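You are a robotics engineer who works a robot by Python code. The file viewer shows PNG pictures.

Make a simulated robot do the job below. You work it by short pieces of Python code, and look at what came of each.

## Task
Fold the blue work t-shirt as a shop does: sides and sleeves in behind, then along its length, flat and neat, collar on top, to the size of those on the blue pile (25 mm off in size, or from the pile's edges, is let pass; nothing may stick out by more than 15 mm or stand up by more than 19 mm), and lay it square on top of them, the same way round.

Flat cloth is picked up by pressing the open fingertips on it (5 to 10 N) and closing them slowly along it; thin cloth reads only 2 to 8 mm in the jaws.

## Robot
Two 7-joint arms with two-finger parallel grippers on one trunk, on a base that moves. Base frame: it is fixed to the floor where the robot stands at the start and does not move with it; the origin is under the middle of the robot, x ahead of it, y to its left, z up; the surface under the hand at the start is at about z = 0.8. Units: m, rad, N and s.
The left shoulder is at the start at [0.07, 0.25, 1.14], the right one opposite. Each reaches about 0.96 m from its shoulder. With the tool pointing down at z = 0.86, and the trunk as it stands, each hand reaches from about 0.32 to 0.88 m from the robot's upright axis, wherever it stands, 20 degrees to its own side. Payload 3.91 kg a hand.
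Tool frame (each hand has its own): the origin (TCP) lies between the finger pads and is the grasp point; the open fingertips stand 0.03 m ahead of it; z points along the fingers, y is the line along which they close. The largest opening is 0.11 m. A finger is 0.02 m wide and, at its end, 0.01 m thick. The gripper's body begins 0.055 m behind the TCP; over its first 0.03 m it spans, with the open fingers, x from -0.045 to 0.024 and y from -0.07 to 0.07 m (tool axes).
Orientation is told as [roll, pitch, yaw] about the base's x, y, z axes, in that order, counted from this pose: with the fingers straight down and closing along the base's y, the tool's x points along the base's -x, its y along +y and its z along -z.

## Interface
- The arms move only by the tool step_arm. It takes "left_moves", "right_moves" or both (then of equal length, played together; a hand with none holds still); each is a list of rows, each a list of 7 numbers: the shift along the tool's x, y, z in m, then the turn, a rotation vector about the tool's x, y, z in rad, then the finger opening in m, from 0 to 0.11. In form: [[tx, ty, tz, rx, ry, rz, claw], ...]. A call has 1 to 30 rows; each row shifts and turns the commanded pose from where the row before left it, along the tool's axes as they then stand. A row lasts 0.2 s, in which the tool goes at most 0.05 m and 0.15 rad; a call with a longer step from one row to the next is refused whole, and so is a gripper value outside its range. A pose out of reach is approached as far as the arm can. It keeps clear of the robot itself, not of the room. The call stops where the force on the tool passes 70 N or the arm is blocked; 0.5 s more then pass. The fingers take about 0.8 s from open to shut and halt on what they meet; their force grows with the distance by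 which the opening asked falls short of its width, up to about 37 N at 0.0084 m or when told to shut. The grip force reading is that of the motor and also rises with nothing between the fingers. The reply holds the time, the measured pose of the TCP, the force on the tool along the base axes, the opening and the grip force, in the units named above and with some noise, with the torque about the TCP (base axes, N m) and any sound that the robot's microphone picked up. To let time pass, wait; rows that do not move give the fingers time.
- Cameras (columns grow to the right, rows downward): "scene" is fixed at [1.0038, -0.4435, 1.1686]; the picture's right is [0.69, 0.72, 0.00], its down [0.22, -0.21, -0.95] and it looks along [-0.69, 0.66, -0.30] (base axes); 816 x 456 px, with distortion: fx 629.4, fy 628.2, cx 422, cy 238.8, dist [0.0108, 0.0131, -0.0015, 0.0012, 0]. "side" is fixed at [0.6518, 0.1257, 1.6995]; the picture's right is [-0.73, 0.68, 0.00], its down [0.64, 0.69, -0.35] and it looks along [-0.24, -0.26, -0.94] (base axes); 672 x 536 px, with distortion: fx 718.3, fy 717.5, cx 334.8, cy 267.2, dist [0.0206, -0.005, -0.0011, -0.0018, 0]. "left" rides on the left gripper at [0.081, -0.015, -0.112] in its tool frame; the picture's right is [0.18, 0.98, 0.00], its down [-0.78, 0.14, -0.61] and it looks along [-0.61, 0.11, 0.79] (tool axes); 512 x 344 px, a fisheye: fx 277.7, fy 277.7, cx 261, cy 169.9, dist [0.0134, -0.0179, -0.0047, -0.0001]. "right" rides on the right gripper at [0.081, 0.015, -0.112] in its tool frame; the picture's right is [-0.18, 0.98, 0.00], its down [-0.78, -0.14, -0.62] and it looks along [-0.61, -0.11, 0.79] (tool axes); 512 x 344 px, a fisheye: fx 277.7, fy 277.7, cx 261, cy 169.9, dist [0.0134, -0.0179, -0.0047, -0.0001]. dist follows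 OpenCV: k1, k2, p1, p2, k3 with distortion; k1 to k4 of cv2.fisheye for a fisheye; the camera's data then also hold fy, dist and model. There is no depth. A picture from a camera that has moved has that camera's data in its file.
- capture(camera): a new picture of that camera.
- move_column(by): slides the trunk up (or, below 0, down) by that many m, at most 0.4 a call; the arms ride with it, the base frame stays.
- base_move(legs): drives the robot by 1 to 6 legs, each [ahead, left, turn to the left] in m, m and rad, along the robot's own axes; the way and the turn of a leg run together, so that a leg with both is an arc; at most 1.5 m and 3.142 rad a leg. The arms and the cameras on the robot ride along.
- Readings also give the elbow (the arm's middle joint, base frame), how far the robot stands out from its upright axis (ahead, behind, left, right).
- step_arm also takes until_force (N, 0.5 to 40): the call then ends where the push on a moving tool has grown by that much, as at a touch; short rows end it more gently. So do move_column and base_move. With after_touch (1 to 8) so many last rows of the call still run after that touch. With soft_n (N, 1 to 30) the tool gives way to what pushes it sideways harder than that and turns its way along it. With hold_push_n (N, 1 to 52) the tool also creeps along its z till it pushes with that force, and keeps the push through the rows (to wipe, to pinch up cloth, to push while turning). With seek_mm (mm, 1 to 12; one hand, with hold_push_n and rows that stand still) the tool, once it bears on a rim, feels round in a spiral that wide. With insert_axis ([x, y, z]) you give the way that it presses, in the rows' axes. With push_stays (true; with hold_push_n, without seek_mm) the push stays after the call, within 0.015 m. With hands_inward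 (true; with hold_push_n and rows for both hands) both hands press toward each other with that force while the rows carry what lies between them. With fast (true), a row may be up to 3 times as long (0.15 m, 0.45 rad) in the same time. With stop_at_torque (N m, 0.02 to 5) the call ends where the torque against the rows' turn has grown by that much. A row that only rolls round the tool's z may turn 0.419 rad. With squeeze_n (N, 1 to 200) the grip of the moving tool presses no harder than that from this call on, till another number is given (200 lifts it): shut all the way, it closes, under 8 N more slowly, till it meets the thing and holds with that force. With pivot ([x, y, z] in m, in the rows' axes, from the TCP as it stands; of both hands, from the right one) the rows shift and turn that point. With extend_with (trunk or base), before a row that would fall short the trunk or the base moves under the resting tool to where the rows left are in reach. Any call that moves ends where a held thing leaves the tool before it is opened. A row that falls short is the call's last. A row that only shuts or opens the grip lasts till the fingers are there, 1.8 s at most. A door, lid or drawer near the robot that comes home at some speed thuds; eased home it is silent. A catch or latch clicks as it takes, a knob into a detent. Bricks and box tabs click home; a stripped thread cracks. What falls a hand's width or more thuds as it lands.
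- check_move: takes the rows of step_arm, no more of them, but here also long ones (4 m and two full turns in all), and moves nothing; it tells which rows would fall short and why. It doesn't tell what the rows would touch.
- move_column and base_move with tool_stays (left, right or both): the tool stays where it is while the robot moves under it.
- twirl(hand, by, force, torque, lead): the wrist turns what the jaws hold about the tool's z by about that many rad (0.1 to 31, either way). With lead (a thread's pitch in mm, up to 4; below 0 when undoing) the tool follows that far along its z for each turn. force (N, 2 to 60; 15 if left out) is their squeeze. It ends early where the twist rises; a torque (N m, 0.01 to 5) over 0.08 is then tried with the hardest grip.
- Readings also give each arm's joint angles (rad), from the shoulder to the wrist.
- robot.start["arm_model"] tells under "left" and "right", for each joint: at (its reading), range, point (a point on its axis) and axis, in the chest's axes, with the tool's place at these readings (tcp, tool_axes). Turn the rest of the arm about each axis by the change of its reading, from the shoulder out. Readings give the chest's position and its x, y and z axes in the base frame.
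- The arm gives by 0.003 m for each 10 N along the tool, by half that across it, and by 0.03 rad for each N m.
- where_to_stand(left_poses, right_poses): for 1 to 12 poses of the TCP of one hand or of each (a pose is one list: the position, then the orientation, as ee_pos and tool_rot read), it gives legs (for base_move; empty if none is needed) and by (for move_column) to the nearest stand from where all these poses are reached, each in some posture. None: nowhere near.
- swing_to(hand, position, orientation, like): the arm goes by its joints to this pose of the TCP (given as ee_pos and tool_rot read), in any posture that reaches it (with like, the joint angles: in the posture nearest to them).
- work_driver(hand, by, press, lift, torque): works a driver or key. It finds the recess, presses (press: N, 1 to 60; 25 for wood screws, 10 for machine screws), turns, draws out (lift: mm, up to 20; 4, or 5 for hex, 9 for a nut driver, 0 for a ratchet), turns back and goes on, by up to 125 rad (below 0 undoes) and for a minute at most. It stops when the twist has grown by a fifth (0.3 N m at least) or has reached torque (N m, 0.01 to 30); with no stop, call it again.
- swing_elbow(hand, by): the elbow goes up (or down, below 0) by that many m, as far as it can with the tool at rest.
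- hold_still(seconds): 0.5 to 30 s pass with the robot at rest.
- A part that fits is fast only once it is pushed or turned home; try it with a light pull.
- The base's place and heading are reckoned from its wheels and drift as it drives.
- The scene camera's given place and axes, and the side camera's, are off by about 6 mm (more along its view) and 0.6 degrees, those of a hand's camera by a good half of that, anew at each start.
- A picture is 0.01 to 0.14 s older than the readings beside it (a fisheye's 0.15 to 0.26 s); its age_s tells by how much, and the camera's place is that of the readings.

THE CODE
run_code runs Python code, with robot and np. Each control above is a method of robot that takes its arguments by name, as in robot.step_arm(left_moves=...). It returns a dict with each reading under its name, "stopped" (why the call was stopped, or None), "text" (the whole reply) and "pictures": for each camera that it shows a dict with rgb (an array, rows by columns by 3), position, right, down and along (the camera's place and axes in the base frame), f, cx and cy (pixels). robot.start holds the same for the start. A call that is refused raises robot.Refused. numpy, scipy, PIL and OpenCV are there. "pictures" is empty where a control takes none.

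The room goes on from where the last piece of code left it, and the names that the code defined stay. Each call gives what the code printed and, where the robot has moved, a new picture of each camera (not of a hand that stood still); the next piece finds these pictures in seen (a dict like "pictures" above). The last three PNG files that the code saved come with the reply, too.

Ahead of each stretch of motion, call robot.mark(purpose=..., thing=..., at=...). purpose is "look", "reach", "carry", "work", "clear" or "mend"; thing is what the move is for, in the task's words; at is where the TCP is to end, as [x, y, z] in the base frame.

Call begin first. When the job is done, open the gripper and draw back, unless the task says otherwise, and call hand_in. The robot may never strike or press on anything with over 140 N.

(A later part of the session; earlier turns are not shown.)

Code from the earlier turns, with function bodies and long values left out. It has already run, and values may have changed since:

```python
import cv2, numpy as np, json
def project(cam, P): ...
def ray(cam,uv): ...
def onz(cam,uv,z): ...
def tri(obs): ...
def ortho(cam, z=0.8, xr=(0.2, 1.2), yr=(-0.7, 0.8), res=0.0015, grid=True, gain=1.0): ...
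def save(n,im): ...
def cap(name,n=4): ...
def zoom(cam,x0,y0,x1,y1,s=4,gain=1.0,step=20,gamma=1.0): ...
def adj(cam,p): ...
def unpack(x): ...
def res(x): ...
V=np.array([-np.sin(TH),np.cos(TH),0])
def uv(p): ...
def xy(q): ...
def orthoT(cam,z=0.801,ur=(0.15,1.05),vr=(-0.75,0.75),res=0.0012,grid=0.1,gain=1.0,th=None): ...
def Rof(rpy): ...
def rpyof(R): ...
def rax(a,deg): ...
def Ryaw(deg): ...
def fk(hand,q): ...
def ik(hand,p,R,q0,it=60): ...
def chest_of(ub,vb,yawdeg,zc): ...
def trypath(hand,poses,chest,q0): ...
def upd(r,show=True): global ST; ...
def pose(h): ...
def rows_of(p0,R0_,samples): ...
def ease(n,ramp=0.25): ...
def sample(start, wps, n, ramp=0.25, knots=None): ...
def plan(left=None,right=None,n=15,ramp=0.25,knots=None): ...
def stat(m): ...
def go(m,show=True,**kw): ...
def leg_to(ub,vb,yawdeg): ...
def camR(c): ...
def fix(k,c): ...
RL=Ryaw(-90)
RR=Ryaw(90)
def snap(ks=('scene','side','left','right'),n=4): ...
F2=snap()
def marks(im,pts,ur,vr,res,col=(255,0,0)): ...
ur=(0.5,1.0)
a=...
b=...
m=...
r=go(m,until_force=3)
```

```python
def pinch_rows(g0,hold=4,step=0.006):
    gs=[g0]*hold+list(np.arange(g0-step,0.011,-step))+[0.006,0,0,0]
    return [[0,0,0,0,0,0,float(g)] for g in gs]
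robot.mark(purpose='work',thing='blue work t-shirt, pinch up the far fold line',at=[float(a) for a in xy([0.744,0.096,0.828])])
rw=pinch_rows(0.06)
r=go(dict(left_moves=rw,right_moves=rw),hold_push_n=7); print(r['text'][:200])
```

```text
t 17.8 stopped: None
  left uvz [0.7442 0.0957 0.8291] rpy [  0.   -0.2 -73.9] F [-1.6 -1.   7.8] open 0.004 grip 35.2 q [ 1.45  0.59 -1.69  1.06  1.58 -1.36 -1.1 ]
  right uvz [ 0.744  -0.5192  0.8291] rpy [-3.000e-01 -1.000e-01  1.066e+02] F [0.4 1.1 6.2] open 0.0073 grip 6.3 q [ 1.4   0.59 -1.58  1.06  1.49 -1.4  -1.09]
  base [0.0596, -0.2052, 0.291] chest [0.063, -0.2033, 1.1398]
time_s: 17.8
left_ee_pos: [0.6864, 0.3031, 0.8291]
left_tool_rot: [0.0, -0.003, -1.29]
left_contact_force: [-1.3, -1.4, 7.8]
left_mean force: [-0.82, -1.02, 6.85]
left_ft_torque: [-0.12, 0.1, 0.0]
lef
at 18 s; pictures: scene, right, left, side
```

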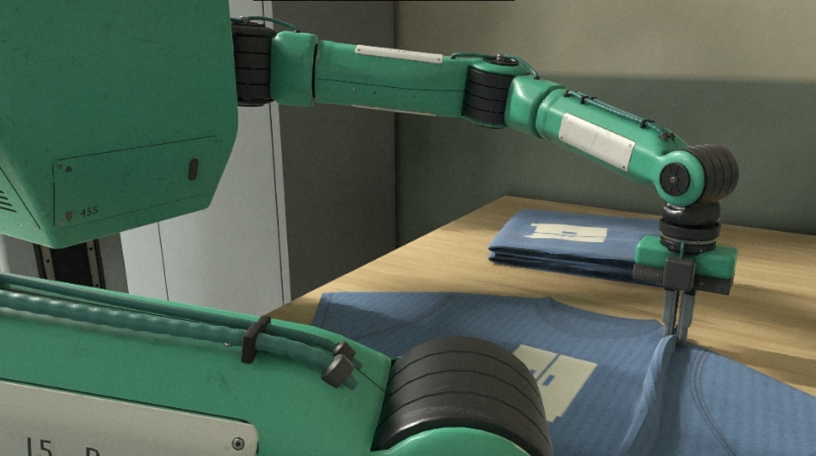

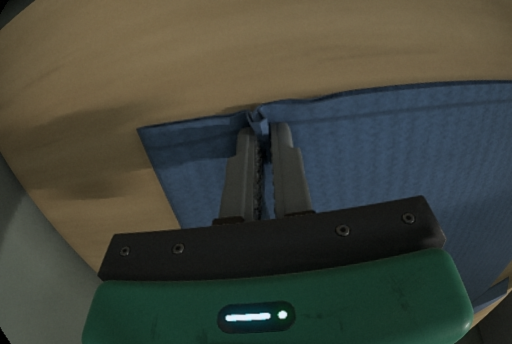

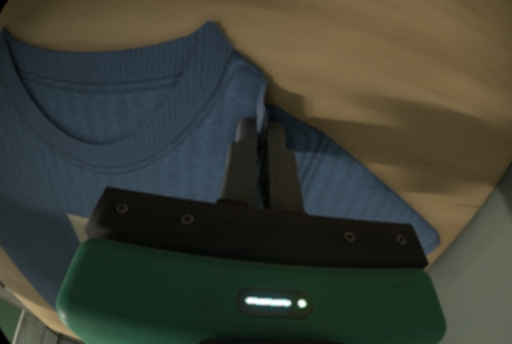

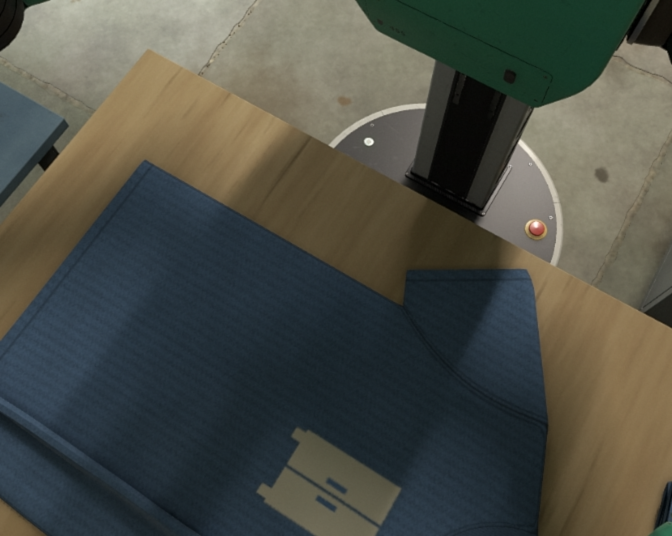

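```python
r=upd(robot.hold_still(seconds=0.5))
F=snap()
save('a.png',np.hstack([zoom(F['left'],200,50,330,220,5,2.5),zoom(F['right'],200,70,330,240,5,2.2)]))
save('b.png',zoom(F['scene'],560,280,780,456,5,1.4))
```

```text
t 18.3 stopped: None
  left uvz [0.7442 0.0957 0.8292] rpy [  0.   -0.2 -73.9] F [-1.8 -0.8  7.2] open 0.004 grip 34.9 q [ 1.45  0.59 -1.69  1.06  1.58 -1.36 -1.1 ]
  right uvz [ 0.744  -0.5192  0.8291] rpy [-3.000e-01 -1.000e-01  1.066e+02] F [0.4 1.  6.4] open 0.0073 grip 6.2 q [ 1.4   0.59 -1.58  1.06  1.49 -1.4  -1.09]
  base [0.0596, -0.2052, 0.291] chest [0.0631, -0.2033, 1.1398]
at 18 s; pictures: scene, side, a.png, b.png
```

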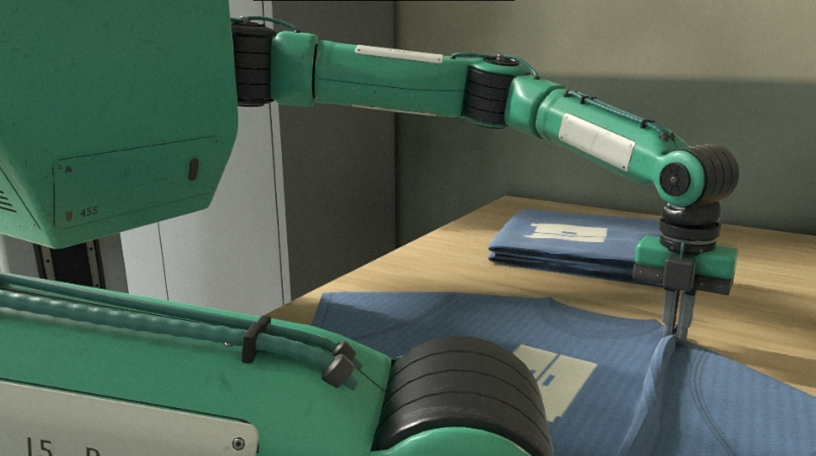

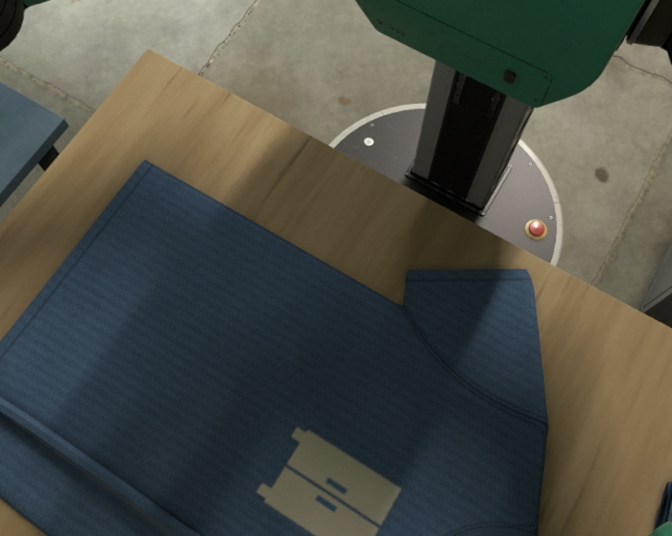

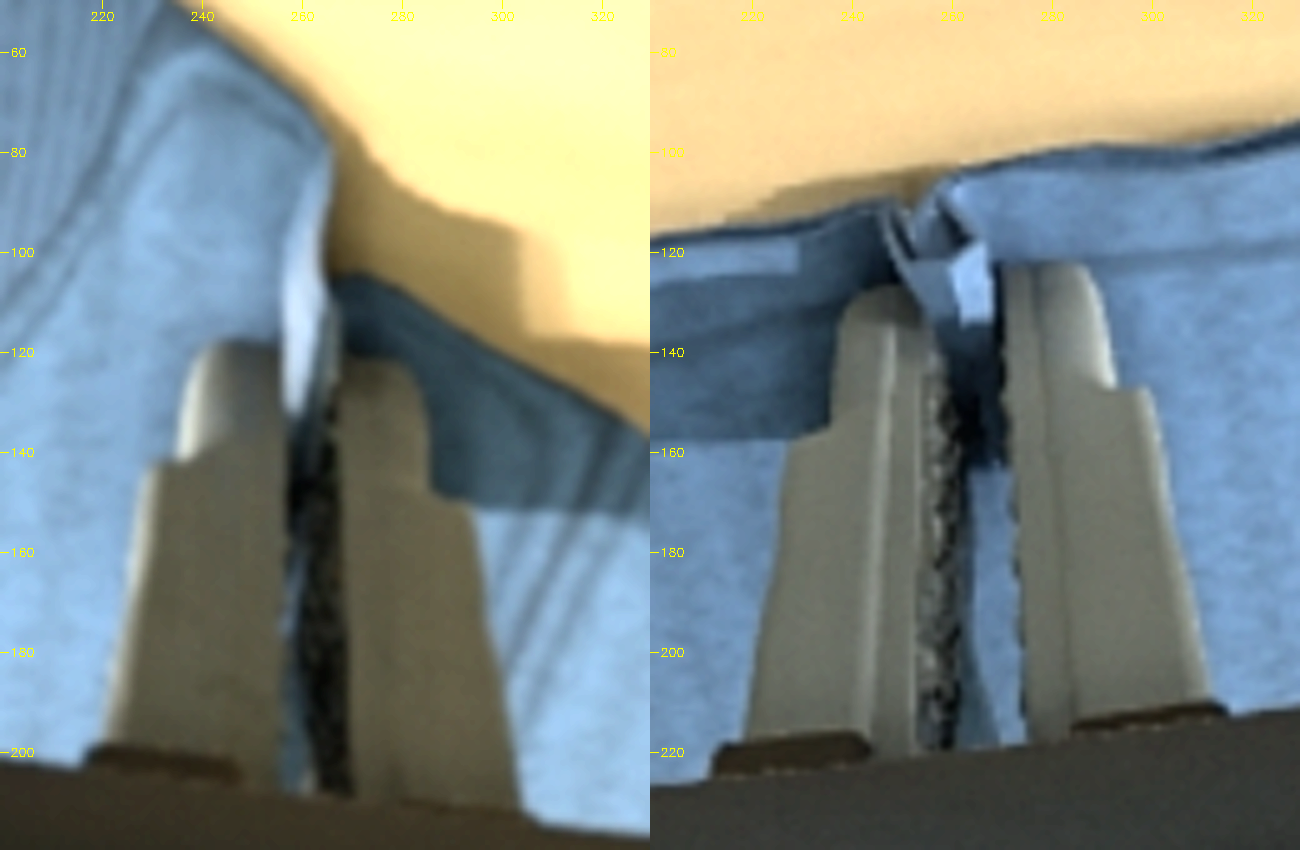

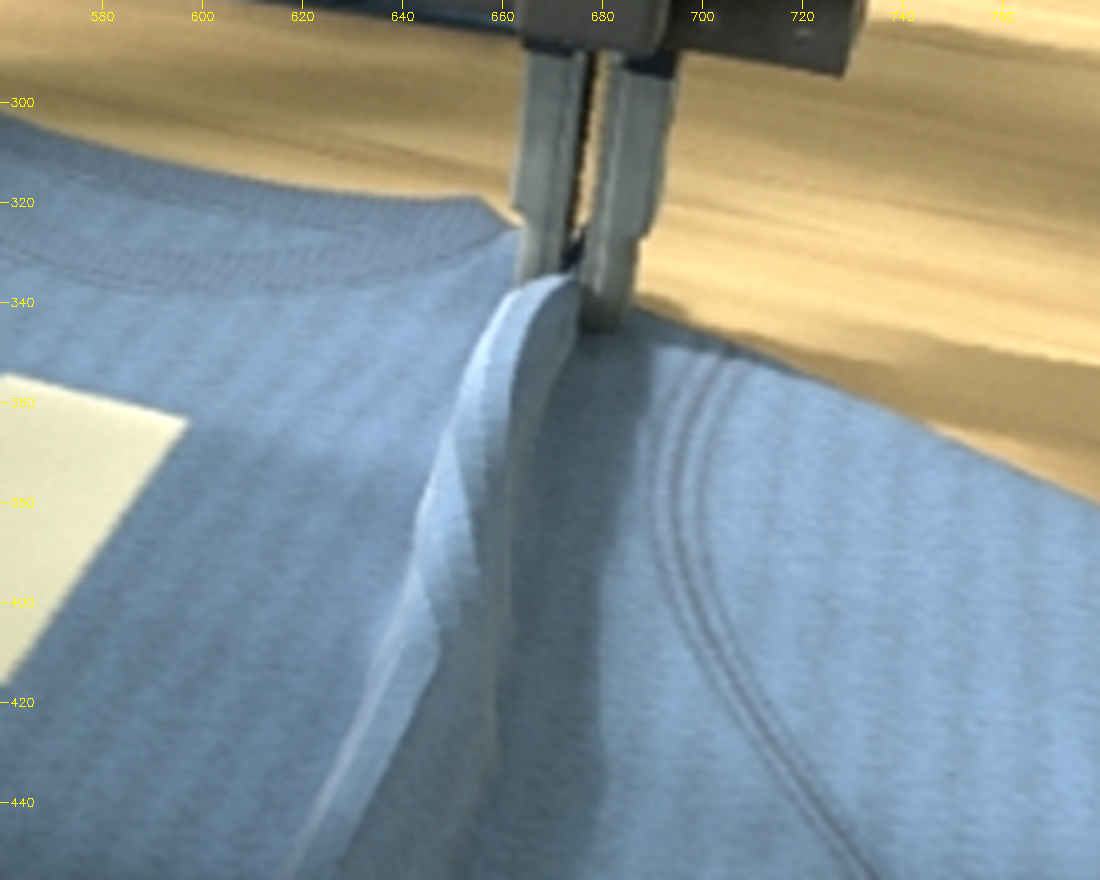

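```python
m=plan(left=[((0.750,0.097,0.90),RL,0.0)],right=[((0.750,-0.520,0.90),RR,0.0)],n=6)
robot.mark(purpose='work',thing='blue work t-shirt, lift by the fold line to turn it face down',at=[float(a) for a in xy([0.75,0.097,0.90])])
r=go(m)
```

```text
t 20.3 stopped: None
  left uvz [0.7494 0.0973 0.8967] rpy [  0.3   0.1 -73.3] F [-0.8 -0.5 -0.7] open 0.004 grip 34.8 q [ 1.53  0.61 -1.64  1.1   1.58 -1.46 -1.08]
  right uvz [ 0.7505 -0.5198  0.8968] rpy [  0.4   0.2 106.4] F [ 0.1  1.2 -0.3] open 0.0035 grip 37.0 q [ 1.48  0.6  -1.54  1.08  1.51 -1.52 -1.09]
  base [0.0596, -0.2052, 0.291] chest [0.065, -0.2026, 1.1397]
at 20 s; pictures: scene, right, left, side
```

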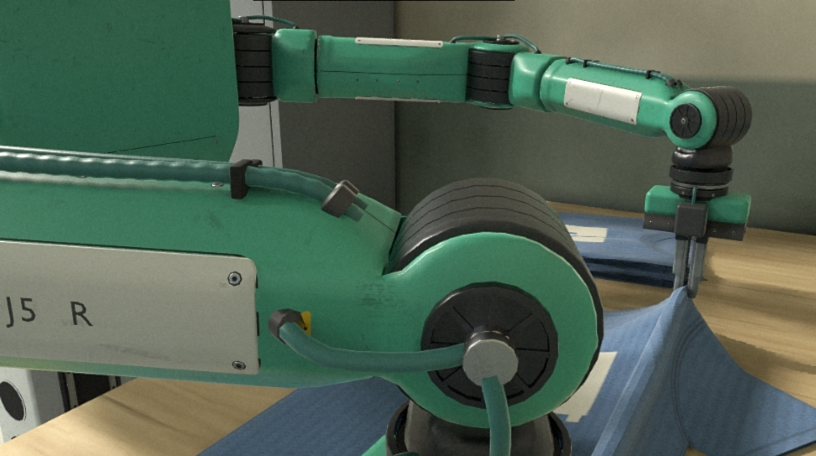

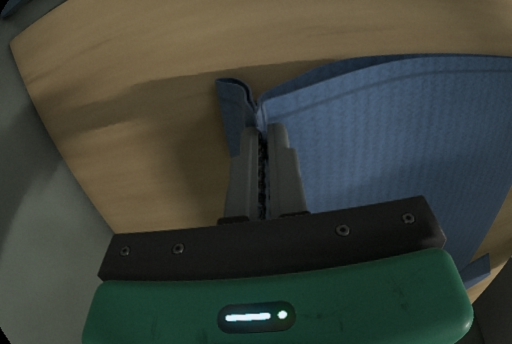

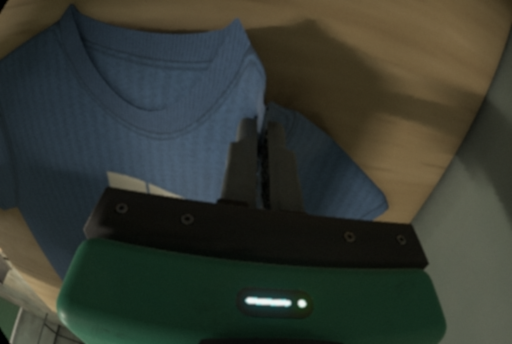

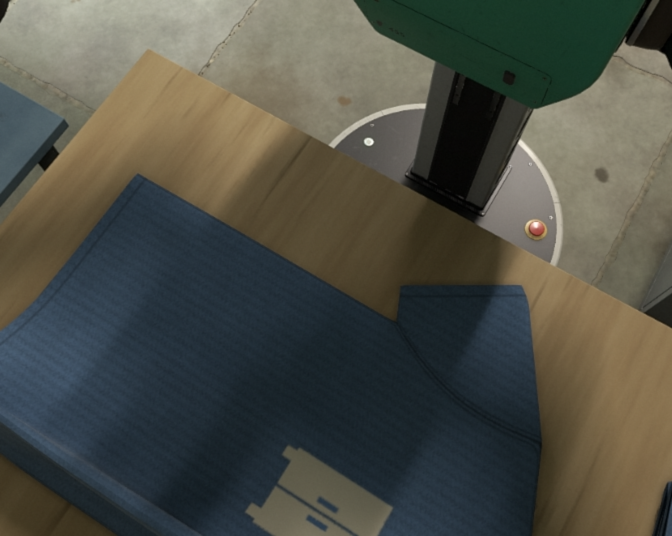

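```python
F=snap()
save('a.png',zoom(F['right'],200,40,512,200,4,2.2))
save('b.png',zoom(F['left'],40,0,400,230,3,2.5))
save('c.png',zoom(F['side'],0,160,300,536,3,2.2))
```

```text
at 20 s; pictures: a.png, b.png, c.png
```

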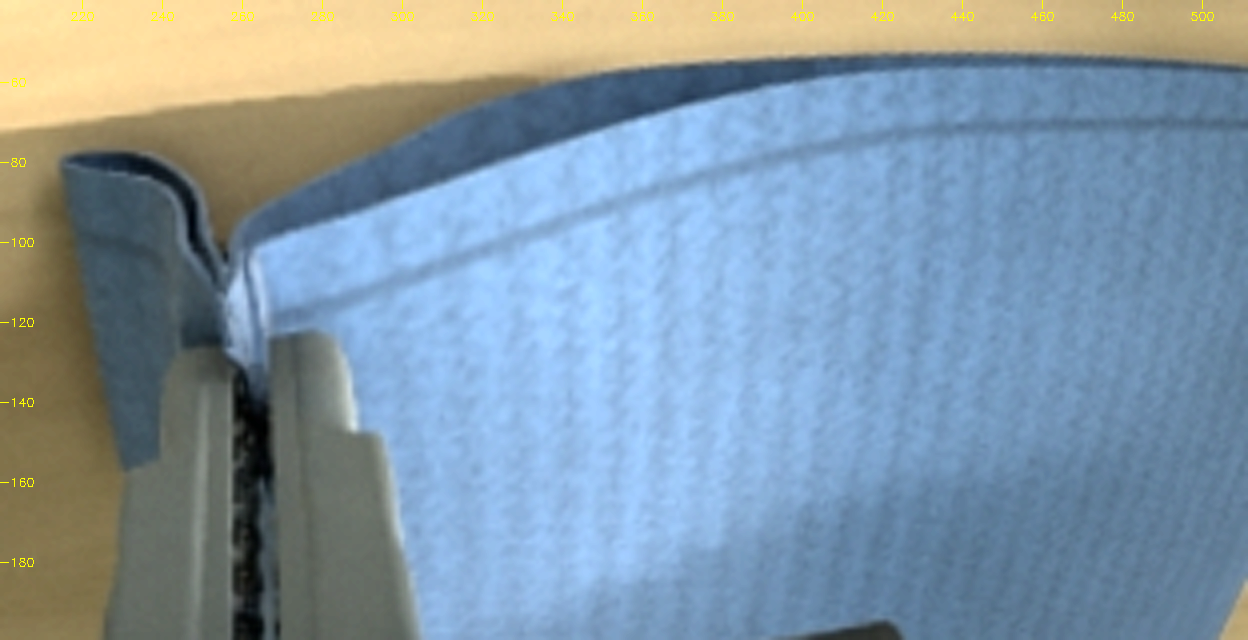

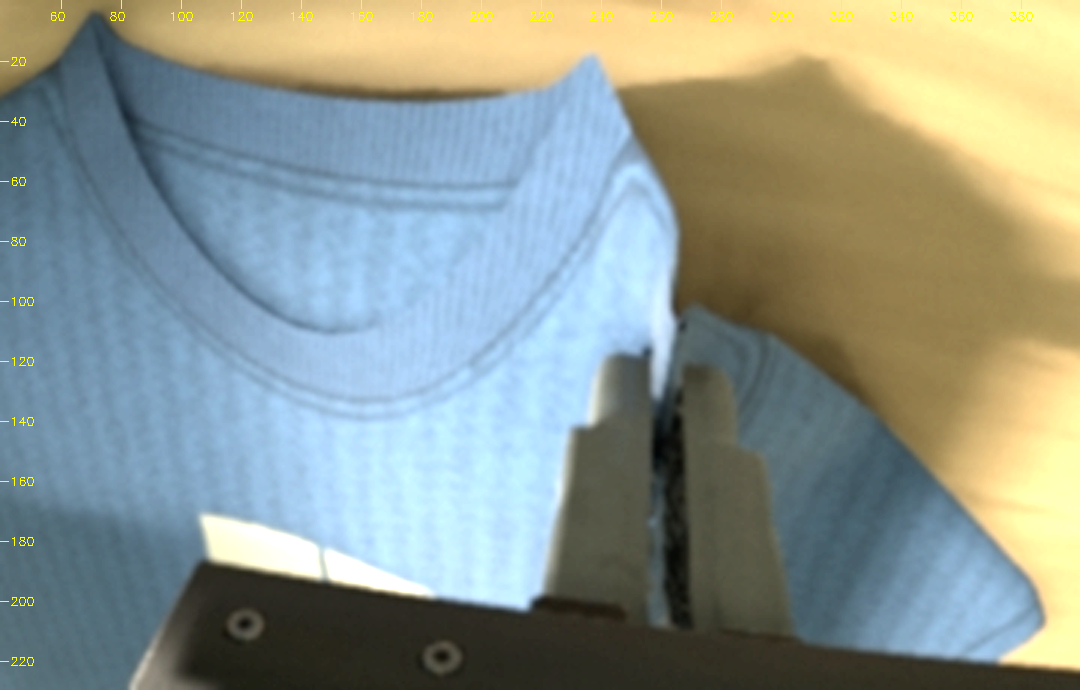

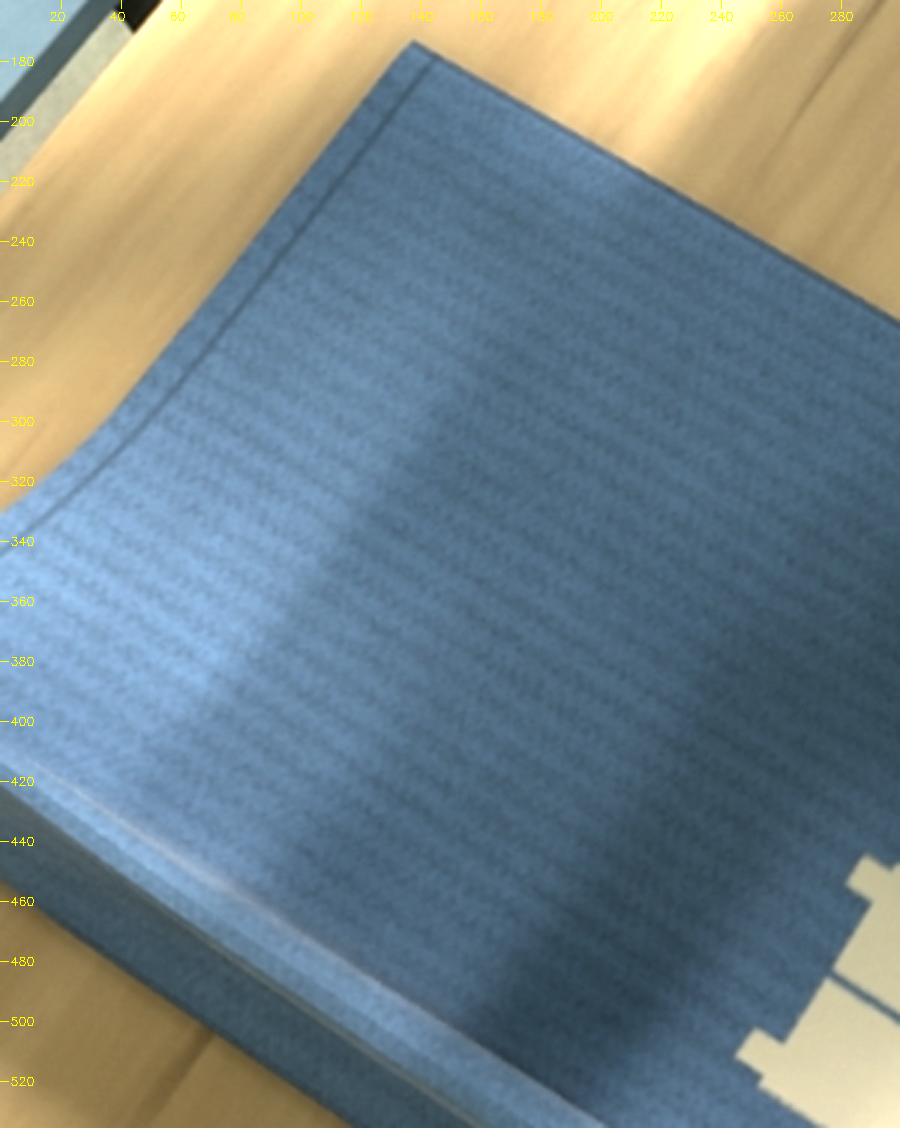

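```python
def tilt(R,t): return rax(V,-t)@R
def tp(tip,R,g=0.0): return (np.array(tip,float)-0.03*uv(R[:,2]),R,g)
def tipof(h): p,R=pose(h); return p+0.03*uv(R[:,2])
robot.mark(purpose='work',thing='blue work t-shirt, lift by the fold line to turn it face down',at=[float(a) for a in xy([0.86,0.098,1.345])])
r=upd(robot.move_column(by=0.22))
m=plan(left=[tp((0.80,0.098,1.21),tilt(RL,10)),tp((0.87,0.098,1.32),tilt(RL,22))],right=[tp((0.80,-0.521,1.21),tilt(RR,10)),tp((0.87,-0.521,1.32),tilt(RR,22))],n=14,ramp=0.35)
stat(m); t=robot.check_move(**m)['text']; print(t)
if 'every row' in t and r['stopped'] is None: r=go(m)
```

```text
t 23.8 stopped: None
  left uvz [0.7504 0.098  1.1152] rpy [  0.3   0.1 -73.3] F [ 0.2 -0.7 -0.5] open 0.004 grip 34.8 q [ 1.54  0.61 -1.67  1.1   1.6  -1.45 -1.08]
  right uvz [ 0.7511 -0.52    1.1153] rpy [4.000e-01 1.000e-01 1.064e+02] F [ 0.2  1.5 -0.3] open 0.0035 grip 37.4 q [ 1.49  0.6  -1.56  1.08  1.52 -1.51 -1.09]
  base [0.0596, -0.2052, 0.291] chest [0.066, -0.2022, 1.3609]
left_moves 14 max step 0.028 m 0.045 rad
right_moves 14 max step 0.028 m 0.046 rad
every row is in reach
t 27.8 stopped: None
  left uvz [0.8582 0.0971 1.349 ] rpy [ 21.9   0.  -73.6] F [-0.1 -0.8 -0.7] open 0.004 grip 33.9 q [ 1.81  0.44 -1.58  0.74  1.53 -1.42 -1.26]
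  right uvz [ 0.8576 -0.5203  1.3508] rpy [-2.220e+01 -1.000e-01  1.066e+02] F [-0.3  1.  -0.2] open 0.0035 grip 37.0 q [ 1.76  0.43 -1.44  0.74  1.42 -1.47 -1.26]
  base [0.0596, -0.2052, 0.291] chest [0.0665, -0.2022, 1.3591]
at 28 s; pictures: scene, right, left, side
```

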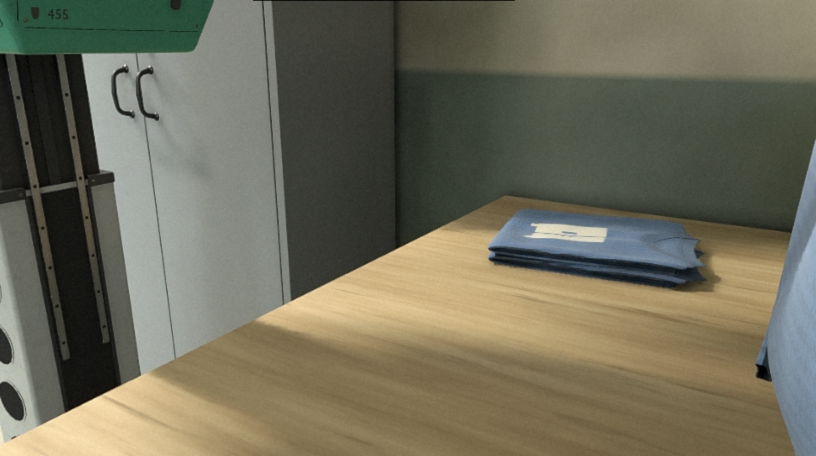

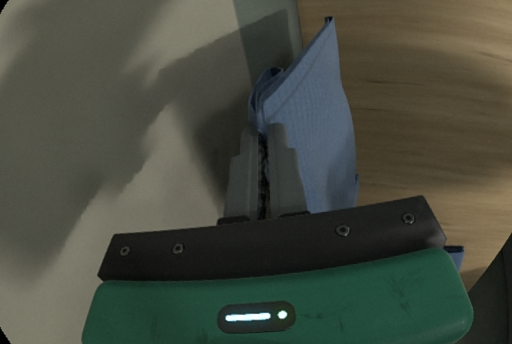

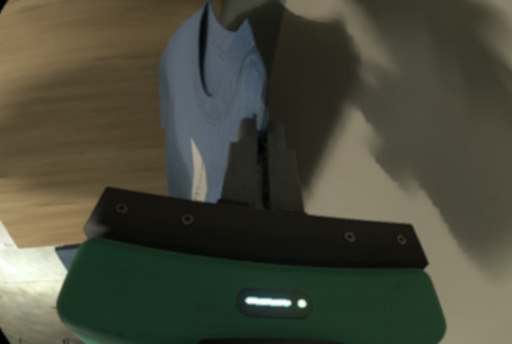

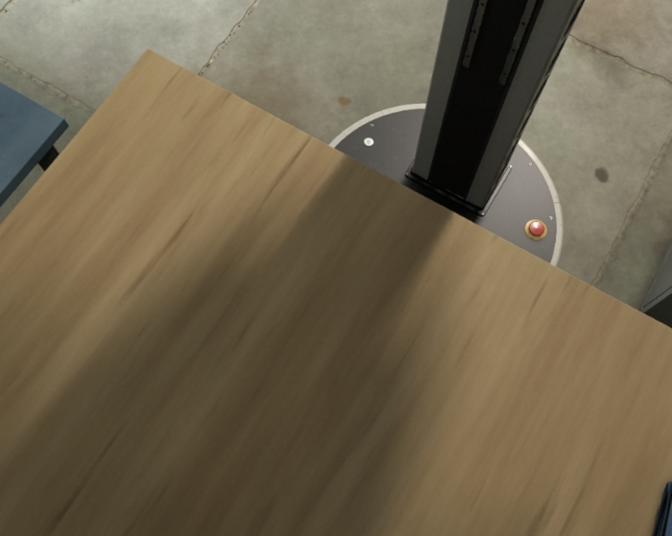

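```python
F=snap()
save('a.png',zoom(F['scene'],656,120,816,456,3,1.3))
save('b.png',np.hstack([zoom(F['left'],120,0,320,220,3,1.9),zoom(F['right'],200,0,400,220,3,1.9)]))
for z in [0.80,0.82,0.85]: print(z,uv(onz(F['scene'],[(757,375),(771,381)],z)))
for u in [0.85]:
  for v in [-0.014,-0.15]:
    print(v,[np.round(project(F['scene'],xy([u,v,z]))) for z in (0.8,0.85,0.9)])
```

```text
0.8 [[0.84414977 0.04900301 0.8       ]
 [0.85861677 0.04188143 0.8       ]]
0.82 [[0.84386201 0.007618   0.82      ]
 [0.85754131 0.00088418 0.82      ]]
0.85 [[ 0.84343037 -0.05445951  0.85      ]
 [ 0.85592812 -0.06061169  0.85      ]]
-0.014 [array([759., 402.]), array([767., 360.]), array([775., 316.])]
-0.15 [array([749., 473.]), array([758., 424.]), array([767., 373.])]
at 31 s; pictures: a.png, b.png
```

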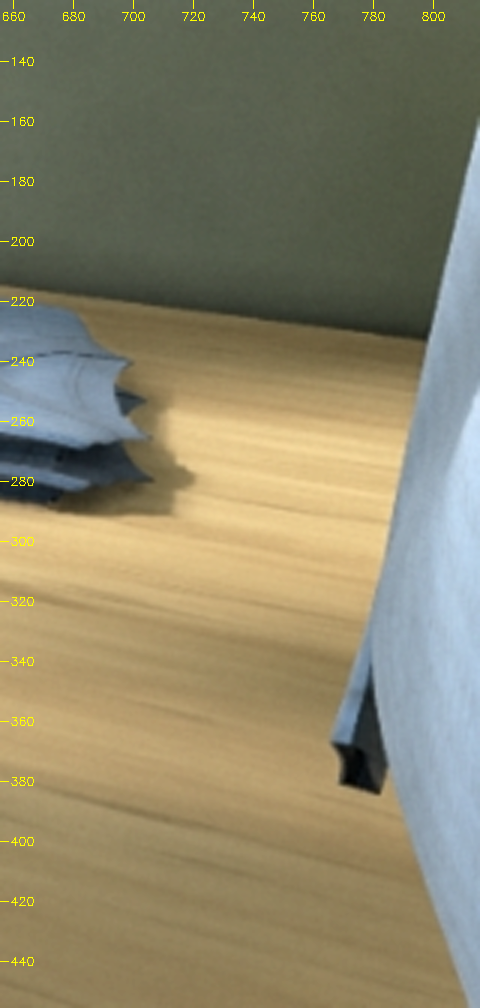

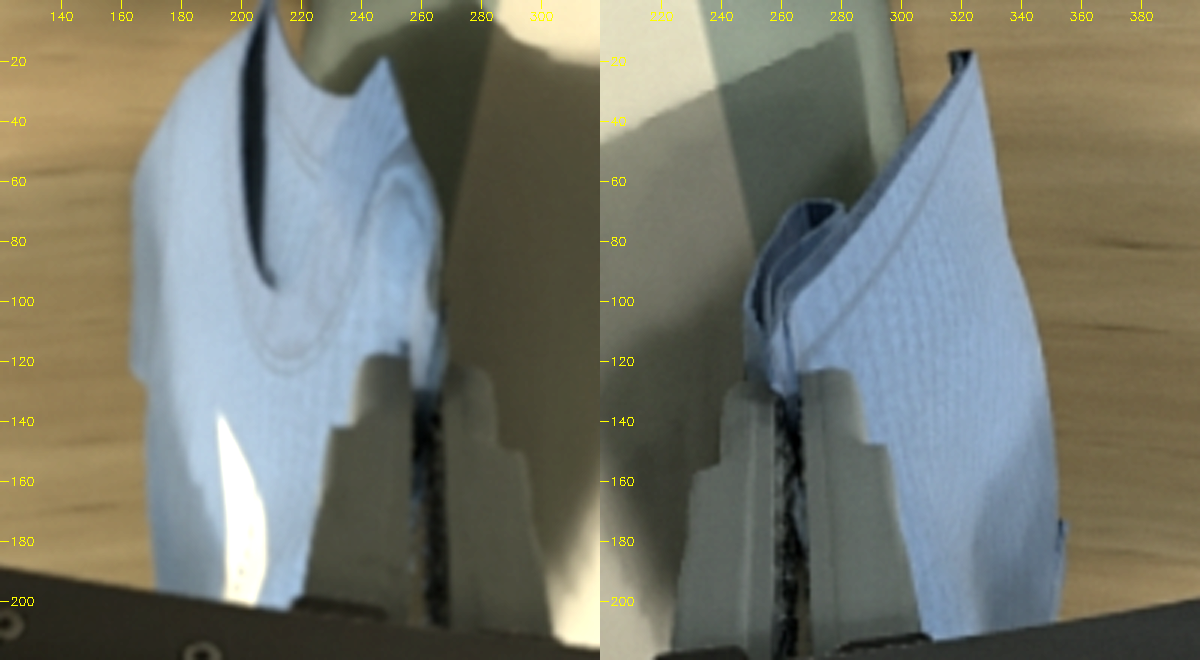

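```python
def both(pts,vl=0.098,vr=-0.521):
    return dict(left=[tp((u,vl,0.8+h),tilt(RL,t)) for u,h,t in pts],right=[tp((u,vr,0.8+h),tilt(RR,t)) for u,h,t in pts])
m=plan(**both([(0.853,0.495,22),(0.785,0.45,23),(0.67,0.36,26),(0.565,0.268,30)]),n=22,ramp=0.2)
stat(m); t=robot.check_move(**m)['text']; print(t)
robot.mark(purpose='work',thing='blue work t-shirt, lay it face down with the first side folded in',at=[float(a) for a in xy([0.32,0.098,0.84])])
if 'every row' in t: r=go(m)
```

```text
left_moves 22 max step 0.023 m 0.012 rad
right_moves 22 max step 0.024 m 0.012 rad
every row is in reach
t 36.0 stopped: None
  left uvz [0.55   0.0978 1.094 ] rpy [ 29.8  -0.1 -73.7] F [ 0.2 -1.2 -0.6] open 0.004 grip 34.1 q [ 1.49  1.16 -1.77  2.16  0.9  -1.12 -0.39]
  right uvz [ 0.5499 -0.5219  1.0933] rpy [-30.    0.  106.3] F [-0.2  1.9  0.2] open 0.0035 grip 36.9 q [ 1.38  1.16 -1.65  2.16  0.88 -1.16 -0.4 ]
  base [0.0596, -0.2052, 0.291] chest [0.0635, -0.2029, 1.3588]
at 36 s; pictures: scene, right, left, side
```

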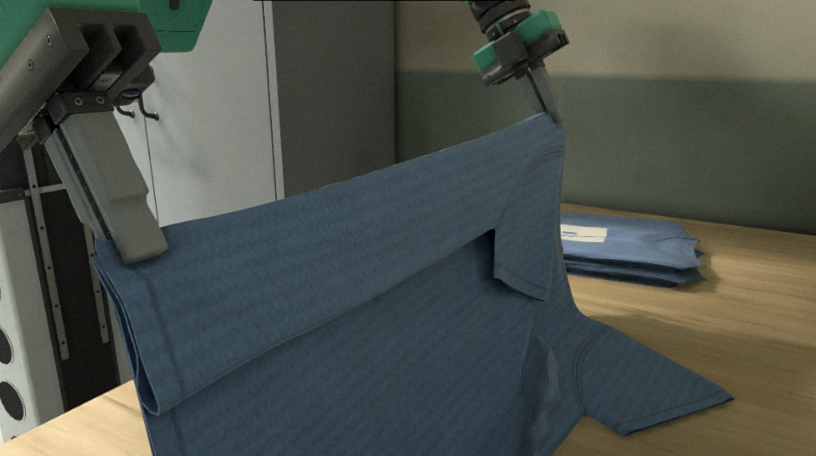

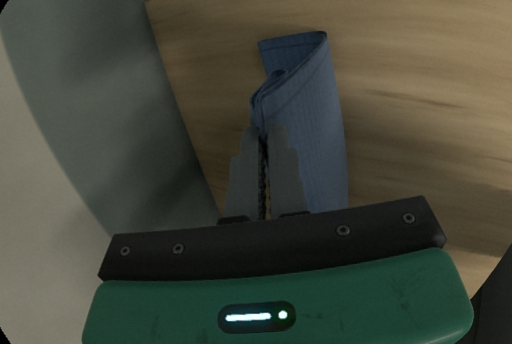

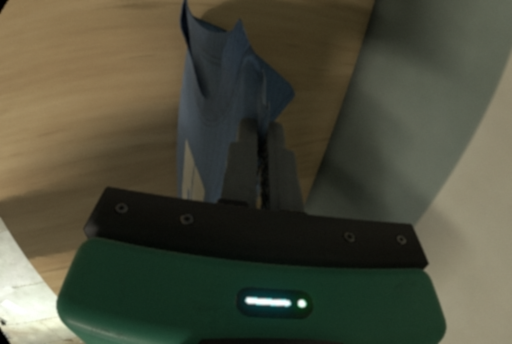

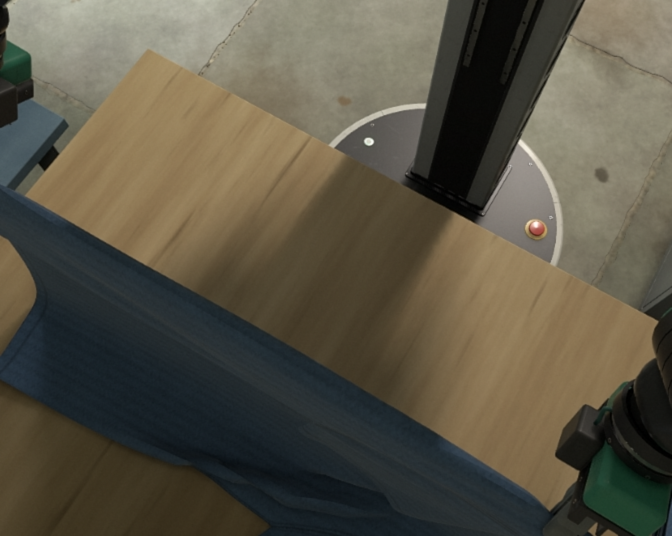

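```python
F=snap()
save('a.png',zoom(F['scene'],440,220,780,456,4,1.7))
save('b.png',zoom(F['side'],0,280,450,536,3,2.8))
print(uv(onz(F['scene'],[(734,399),(626,435),(584,415)],0.80)), uv(onz(F['side'],[(0,380),(190,467)],0.80)))
```

```text
[[ 0.82648254 -0.02164226  0.8       ]
 [ 0.74226718 -0.14830837  0.8       ]
 [ 0.69669878 -0.13491255  0.8       ]] [[ 0.72448791 -0.5125662   0.8       ]
 [ 0.69006048 -0.24929022  0.8       ]]
at 36 s; pictures: a.png, b.png
```

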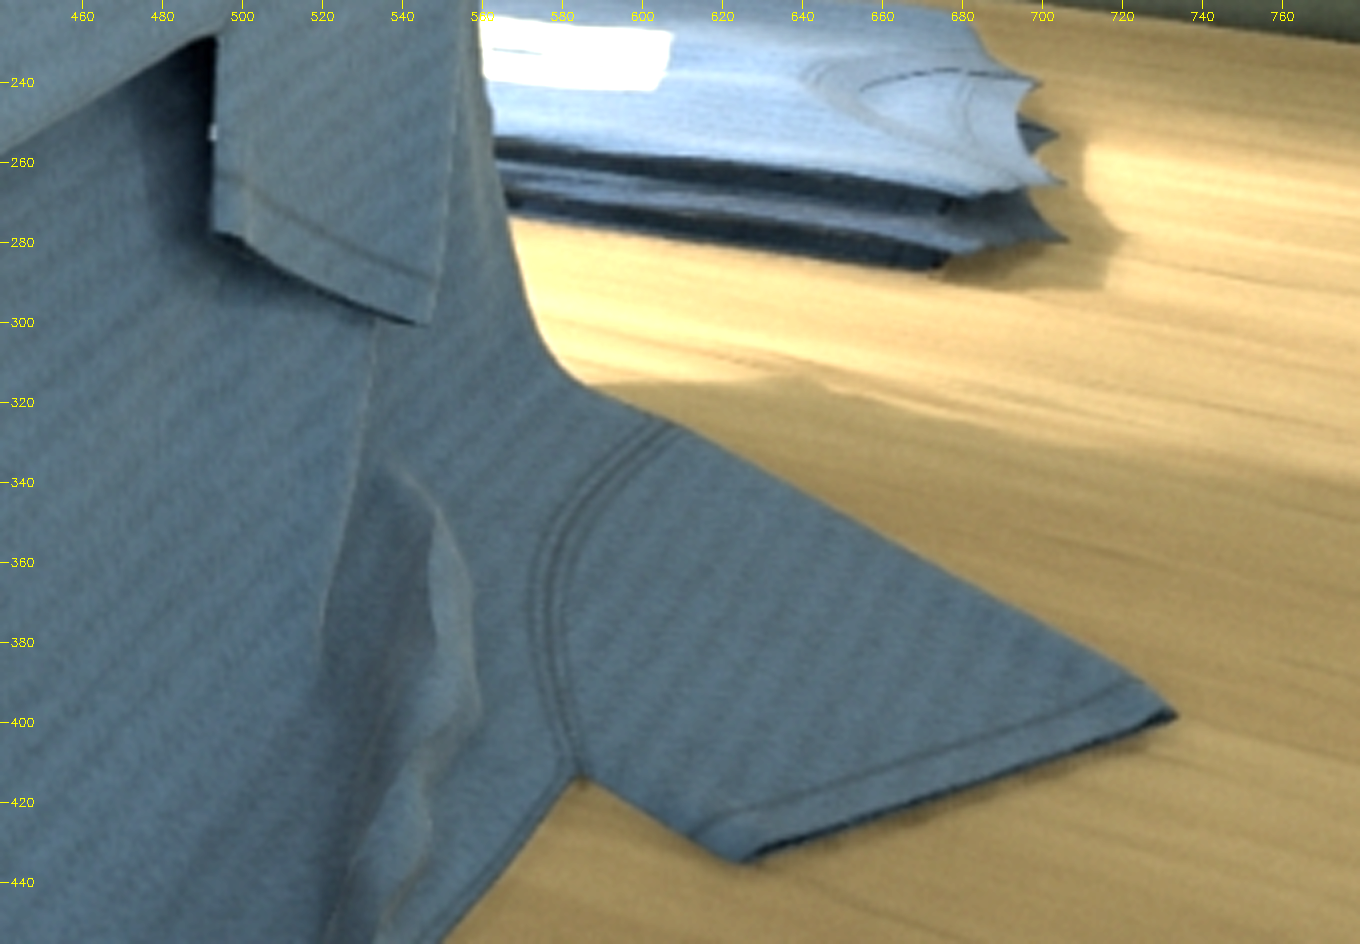

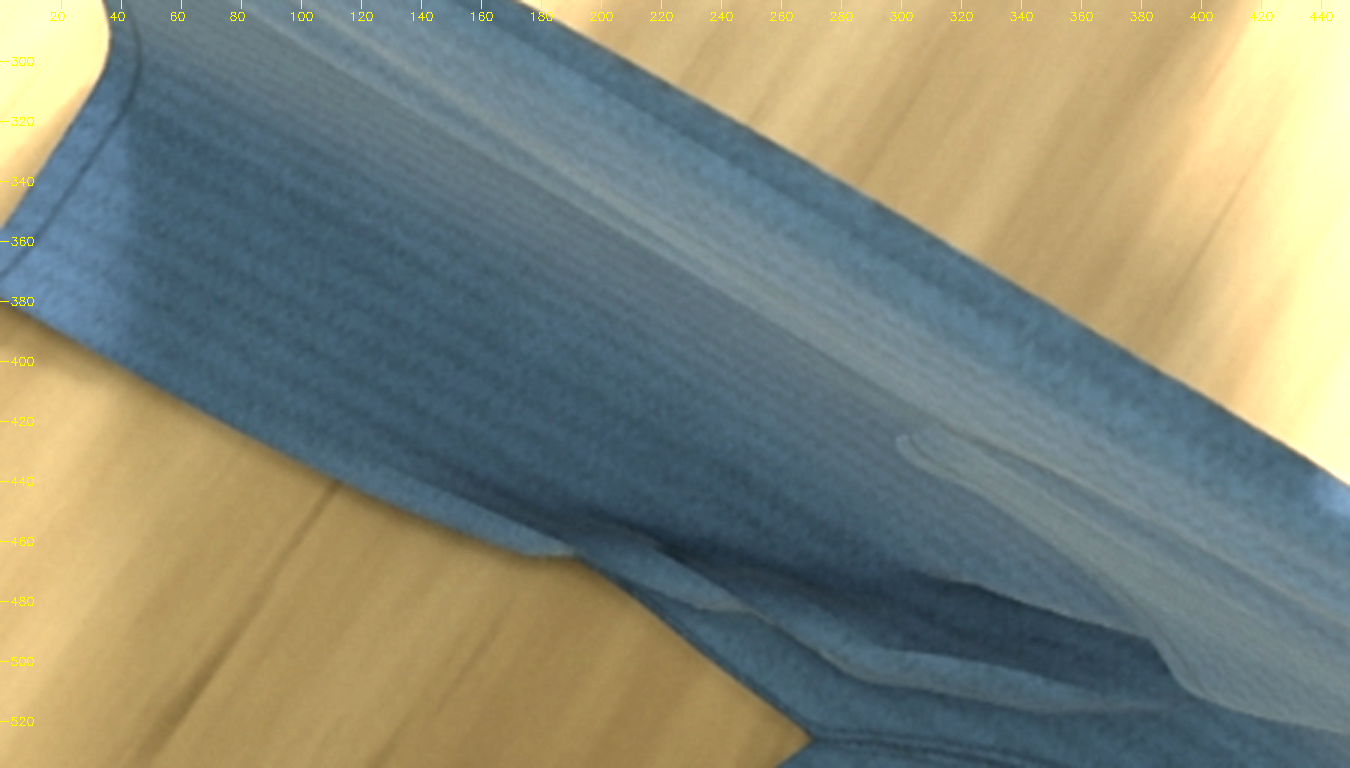

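```python
m=plan(**both([(0.50,0.24,32),(0.44,0.195,35)],vl=0.101,vr=-0.525),n=12,ramp=0.25)
stat(m); t=robot.check_move(**m)['text']; print(t)
if 'every row' in t: r=go(m)
F=snap()
save('a.png',zoom(F['scene'],300,220,720,456,3,1.6))
save('b.png',zoom(F['side'],0,200,520,536,2,2.5))
```

```text
left_moves 12 max step 0.017 m 0.011 rad
right_moves 12 max step 0.017 m 0.012 rad
every row is in reach
t 39.4 stopped: None
  left uvz [0.4232 0.1009 1.0187] rpy [ 35.1   0.3 -73.2] F [ 0.  -2.1 -0.7] open 0.004 grip 33.9 q [ 1.23  1.31 -1.92  2.42  0.32 -1.1  -0.06]
  right uvz [ 0.4231 -0.5257  1.0188] rpy [-34.9   0.  107. ] F [-0.   2.8 -0.1] open 0.0035 grip 37.3 q [ 1.12  1.32 -1.79  2.42  0.34 -1.09 -0.11]
  base [0.0596, -0.2052, 0.291] chest [0.0623, -0.2033, 1.3603]
at 40 s; pictures: scene, right, left, side, a.png, b.png
```

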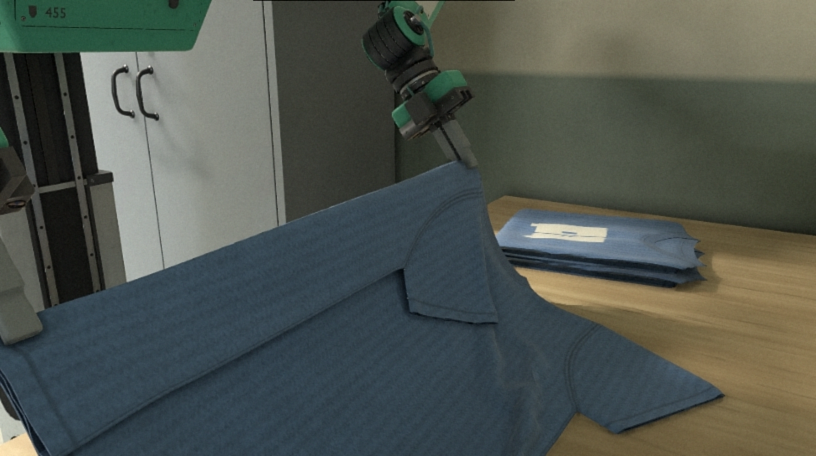

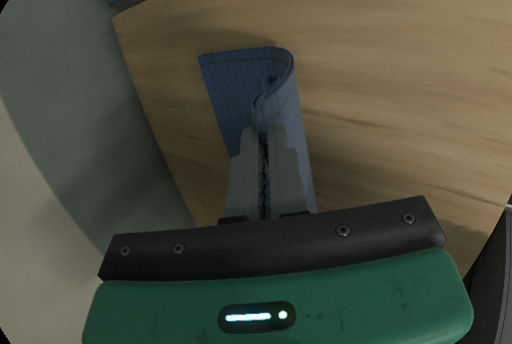

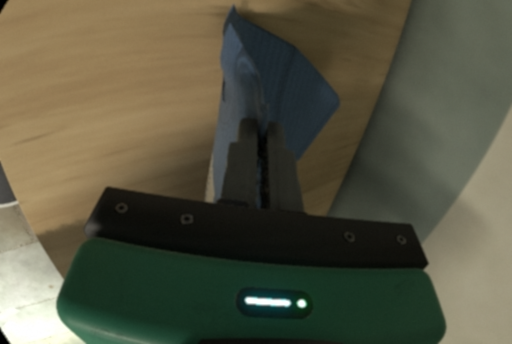

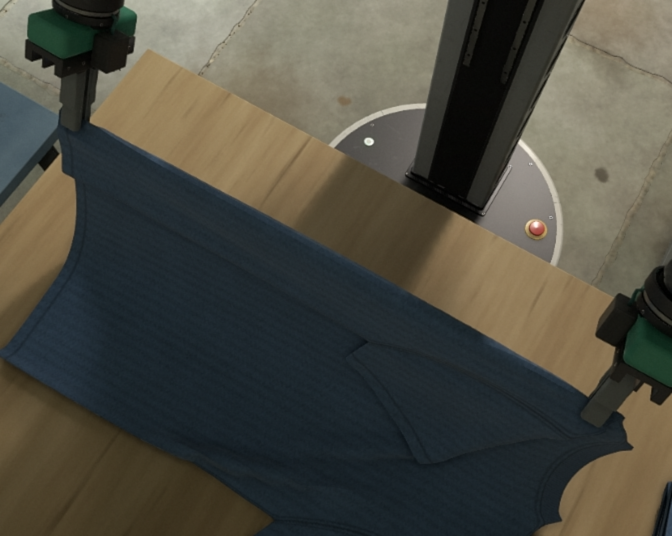

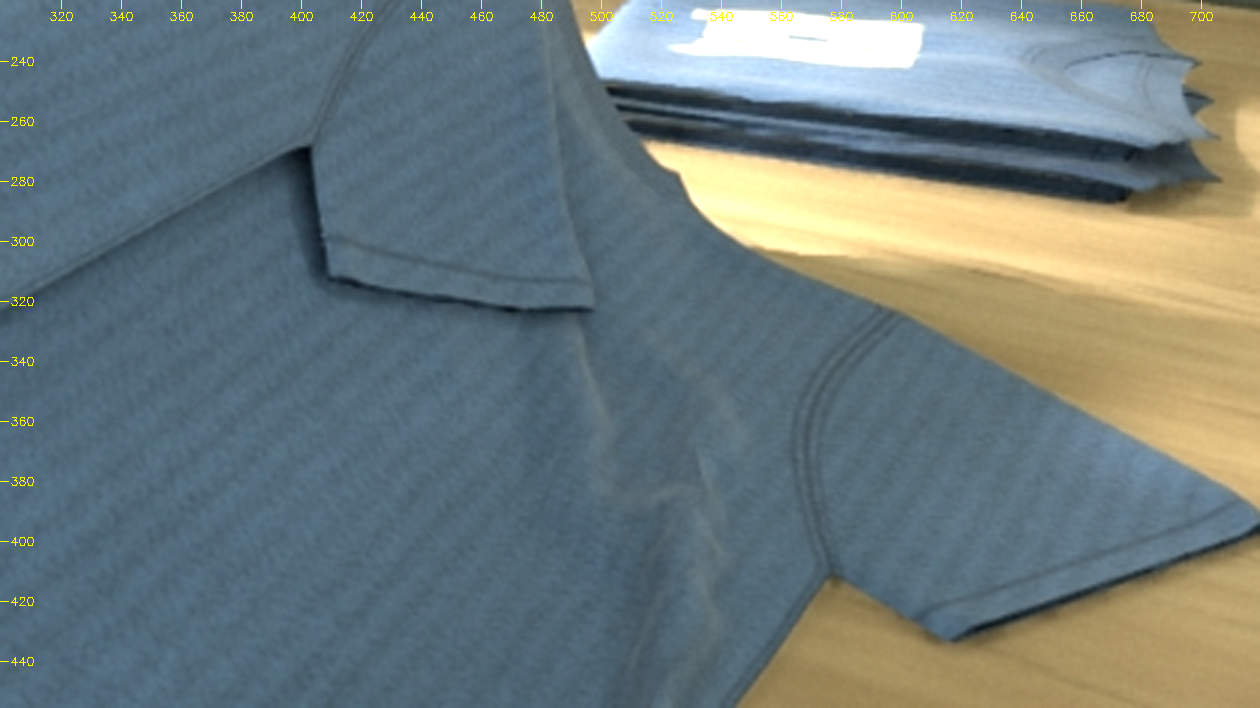

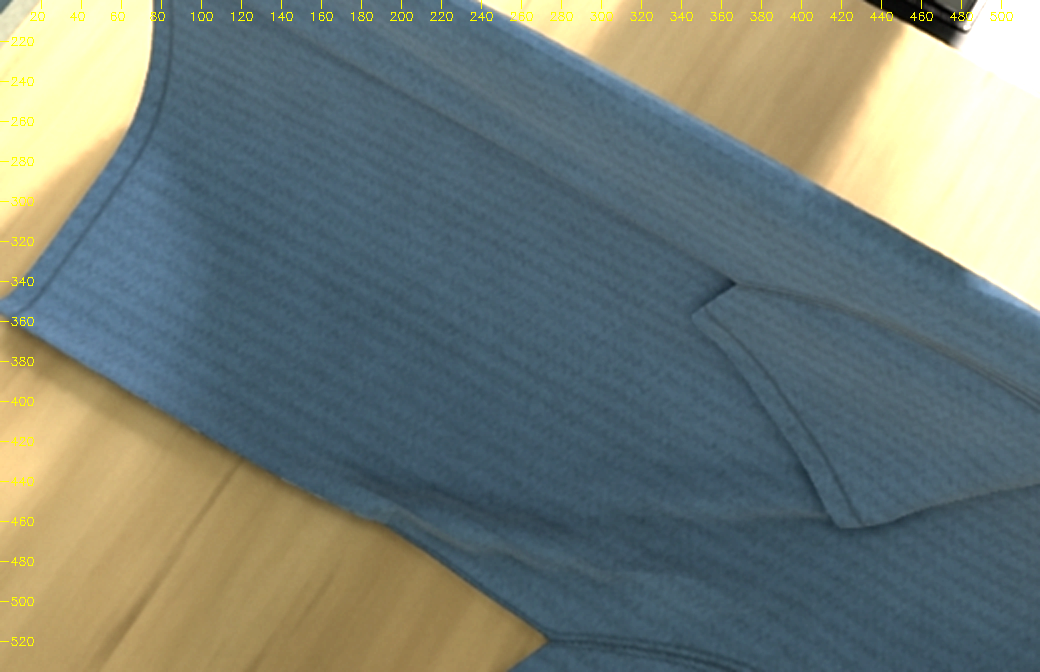

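```python
pts=[(0.368,0.12,39,0.101,-0.525),(0.326,0.055,45,0.099,-0.523),(0.305,0.022,50,0.097,-0.520)]
m=plan(left=[tp((u,vl,0.8+h),tilt(RL,t)) for u,h,t,vl,vr in pts],right=[tp((u,vr,0.8+h),tilt(RR,t)) for u,h,t,vl,vr in pts],n=16,ramp=0.3)
stat(m); t=robot.check_move(**m)['text']; print(t)
robot.mark(purpose='work',thing='blue work t-shirt, lay it face down with the first side folded in',at=[float(a) for a in xy([0.282,0.097,0.841])])
if 'every row' in t: r=go(m)
F=snap()
save('a.png',orthoT(F['side'],z=0.803,ur=(0.2,0.9),vr=(-0.65,0.3),res=0.0008,grid=0.05,gain=2))
```

```text
left_moves 16 max step 0.020 m 0.032 rad
right_moves 16 max step 0.020 m 0.032 rad
every row is in reach
t 43.3 stopped: None
  left uvz [0.2822 0.0968 0.8416] rpy [ 49.8  -0.1 -73.3] F [ 0.1 -0.6 -0.5] open 0.0037 grip 33.7 q [ 0.62  1.1  -2.12  2.14 -0.75 -1.3   0.57]
  right uvz [ 0.2825 -0.5192  0.8412] rpy [-50.1   0.  106.3] F [-0.1  1.4  0.5] open 0.0035 grip 37.0 q [ 0.54  1.11 -2.01  2.14 -0.76 -1.27  0.53]
  base [0.0596, -0.2052, 0.291] chest [0.0617, -0.2037, 1.3593]
at 44 s; pictures: scene, right, left, side, a.png
```

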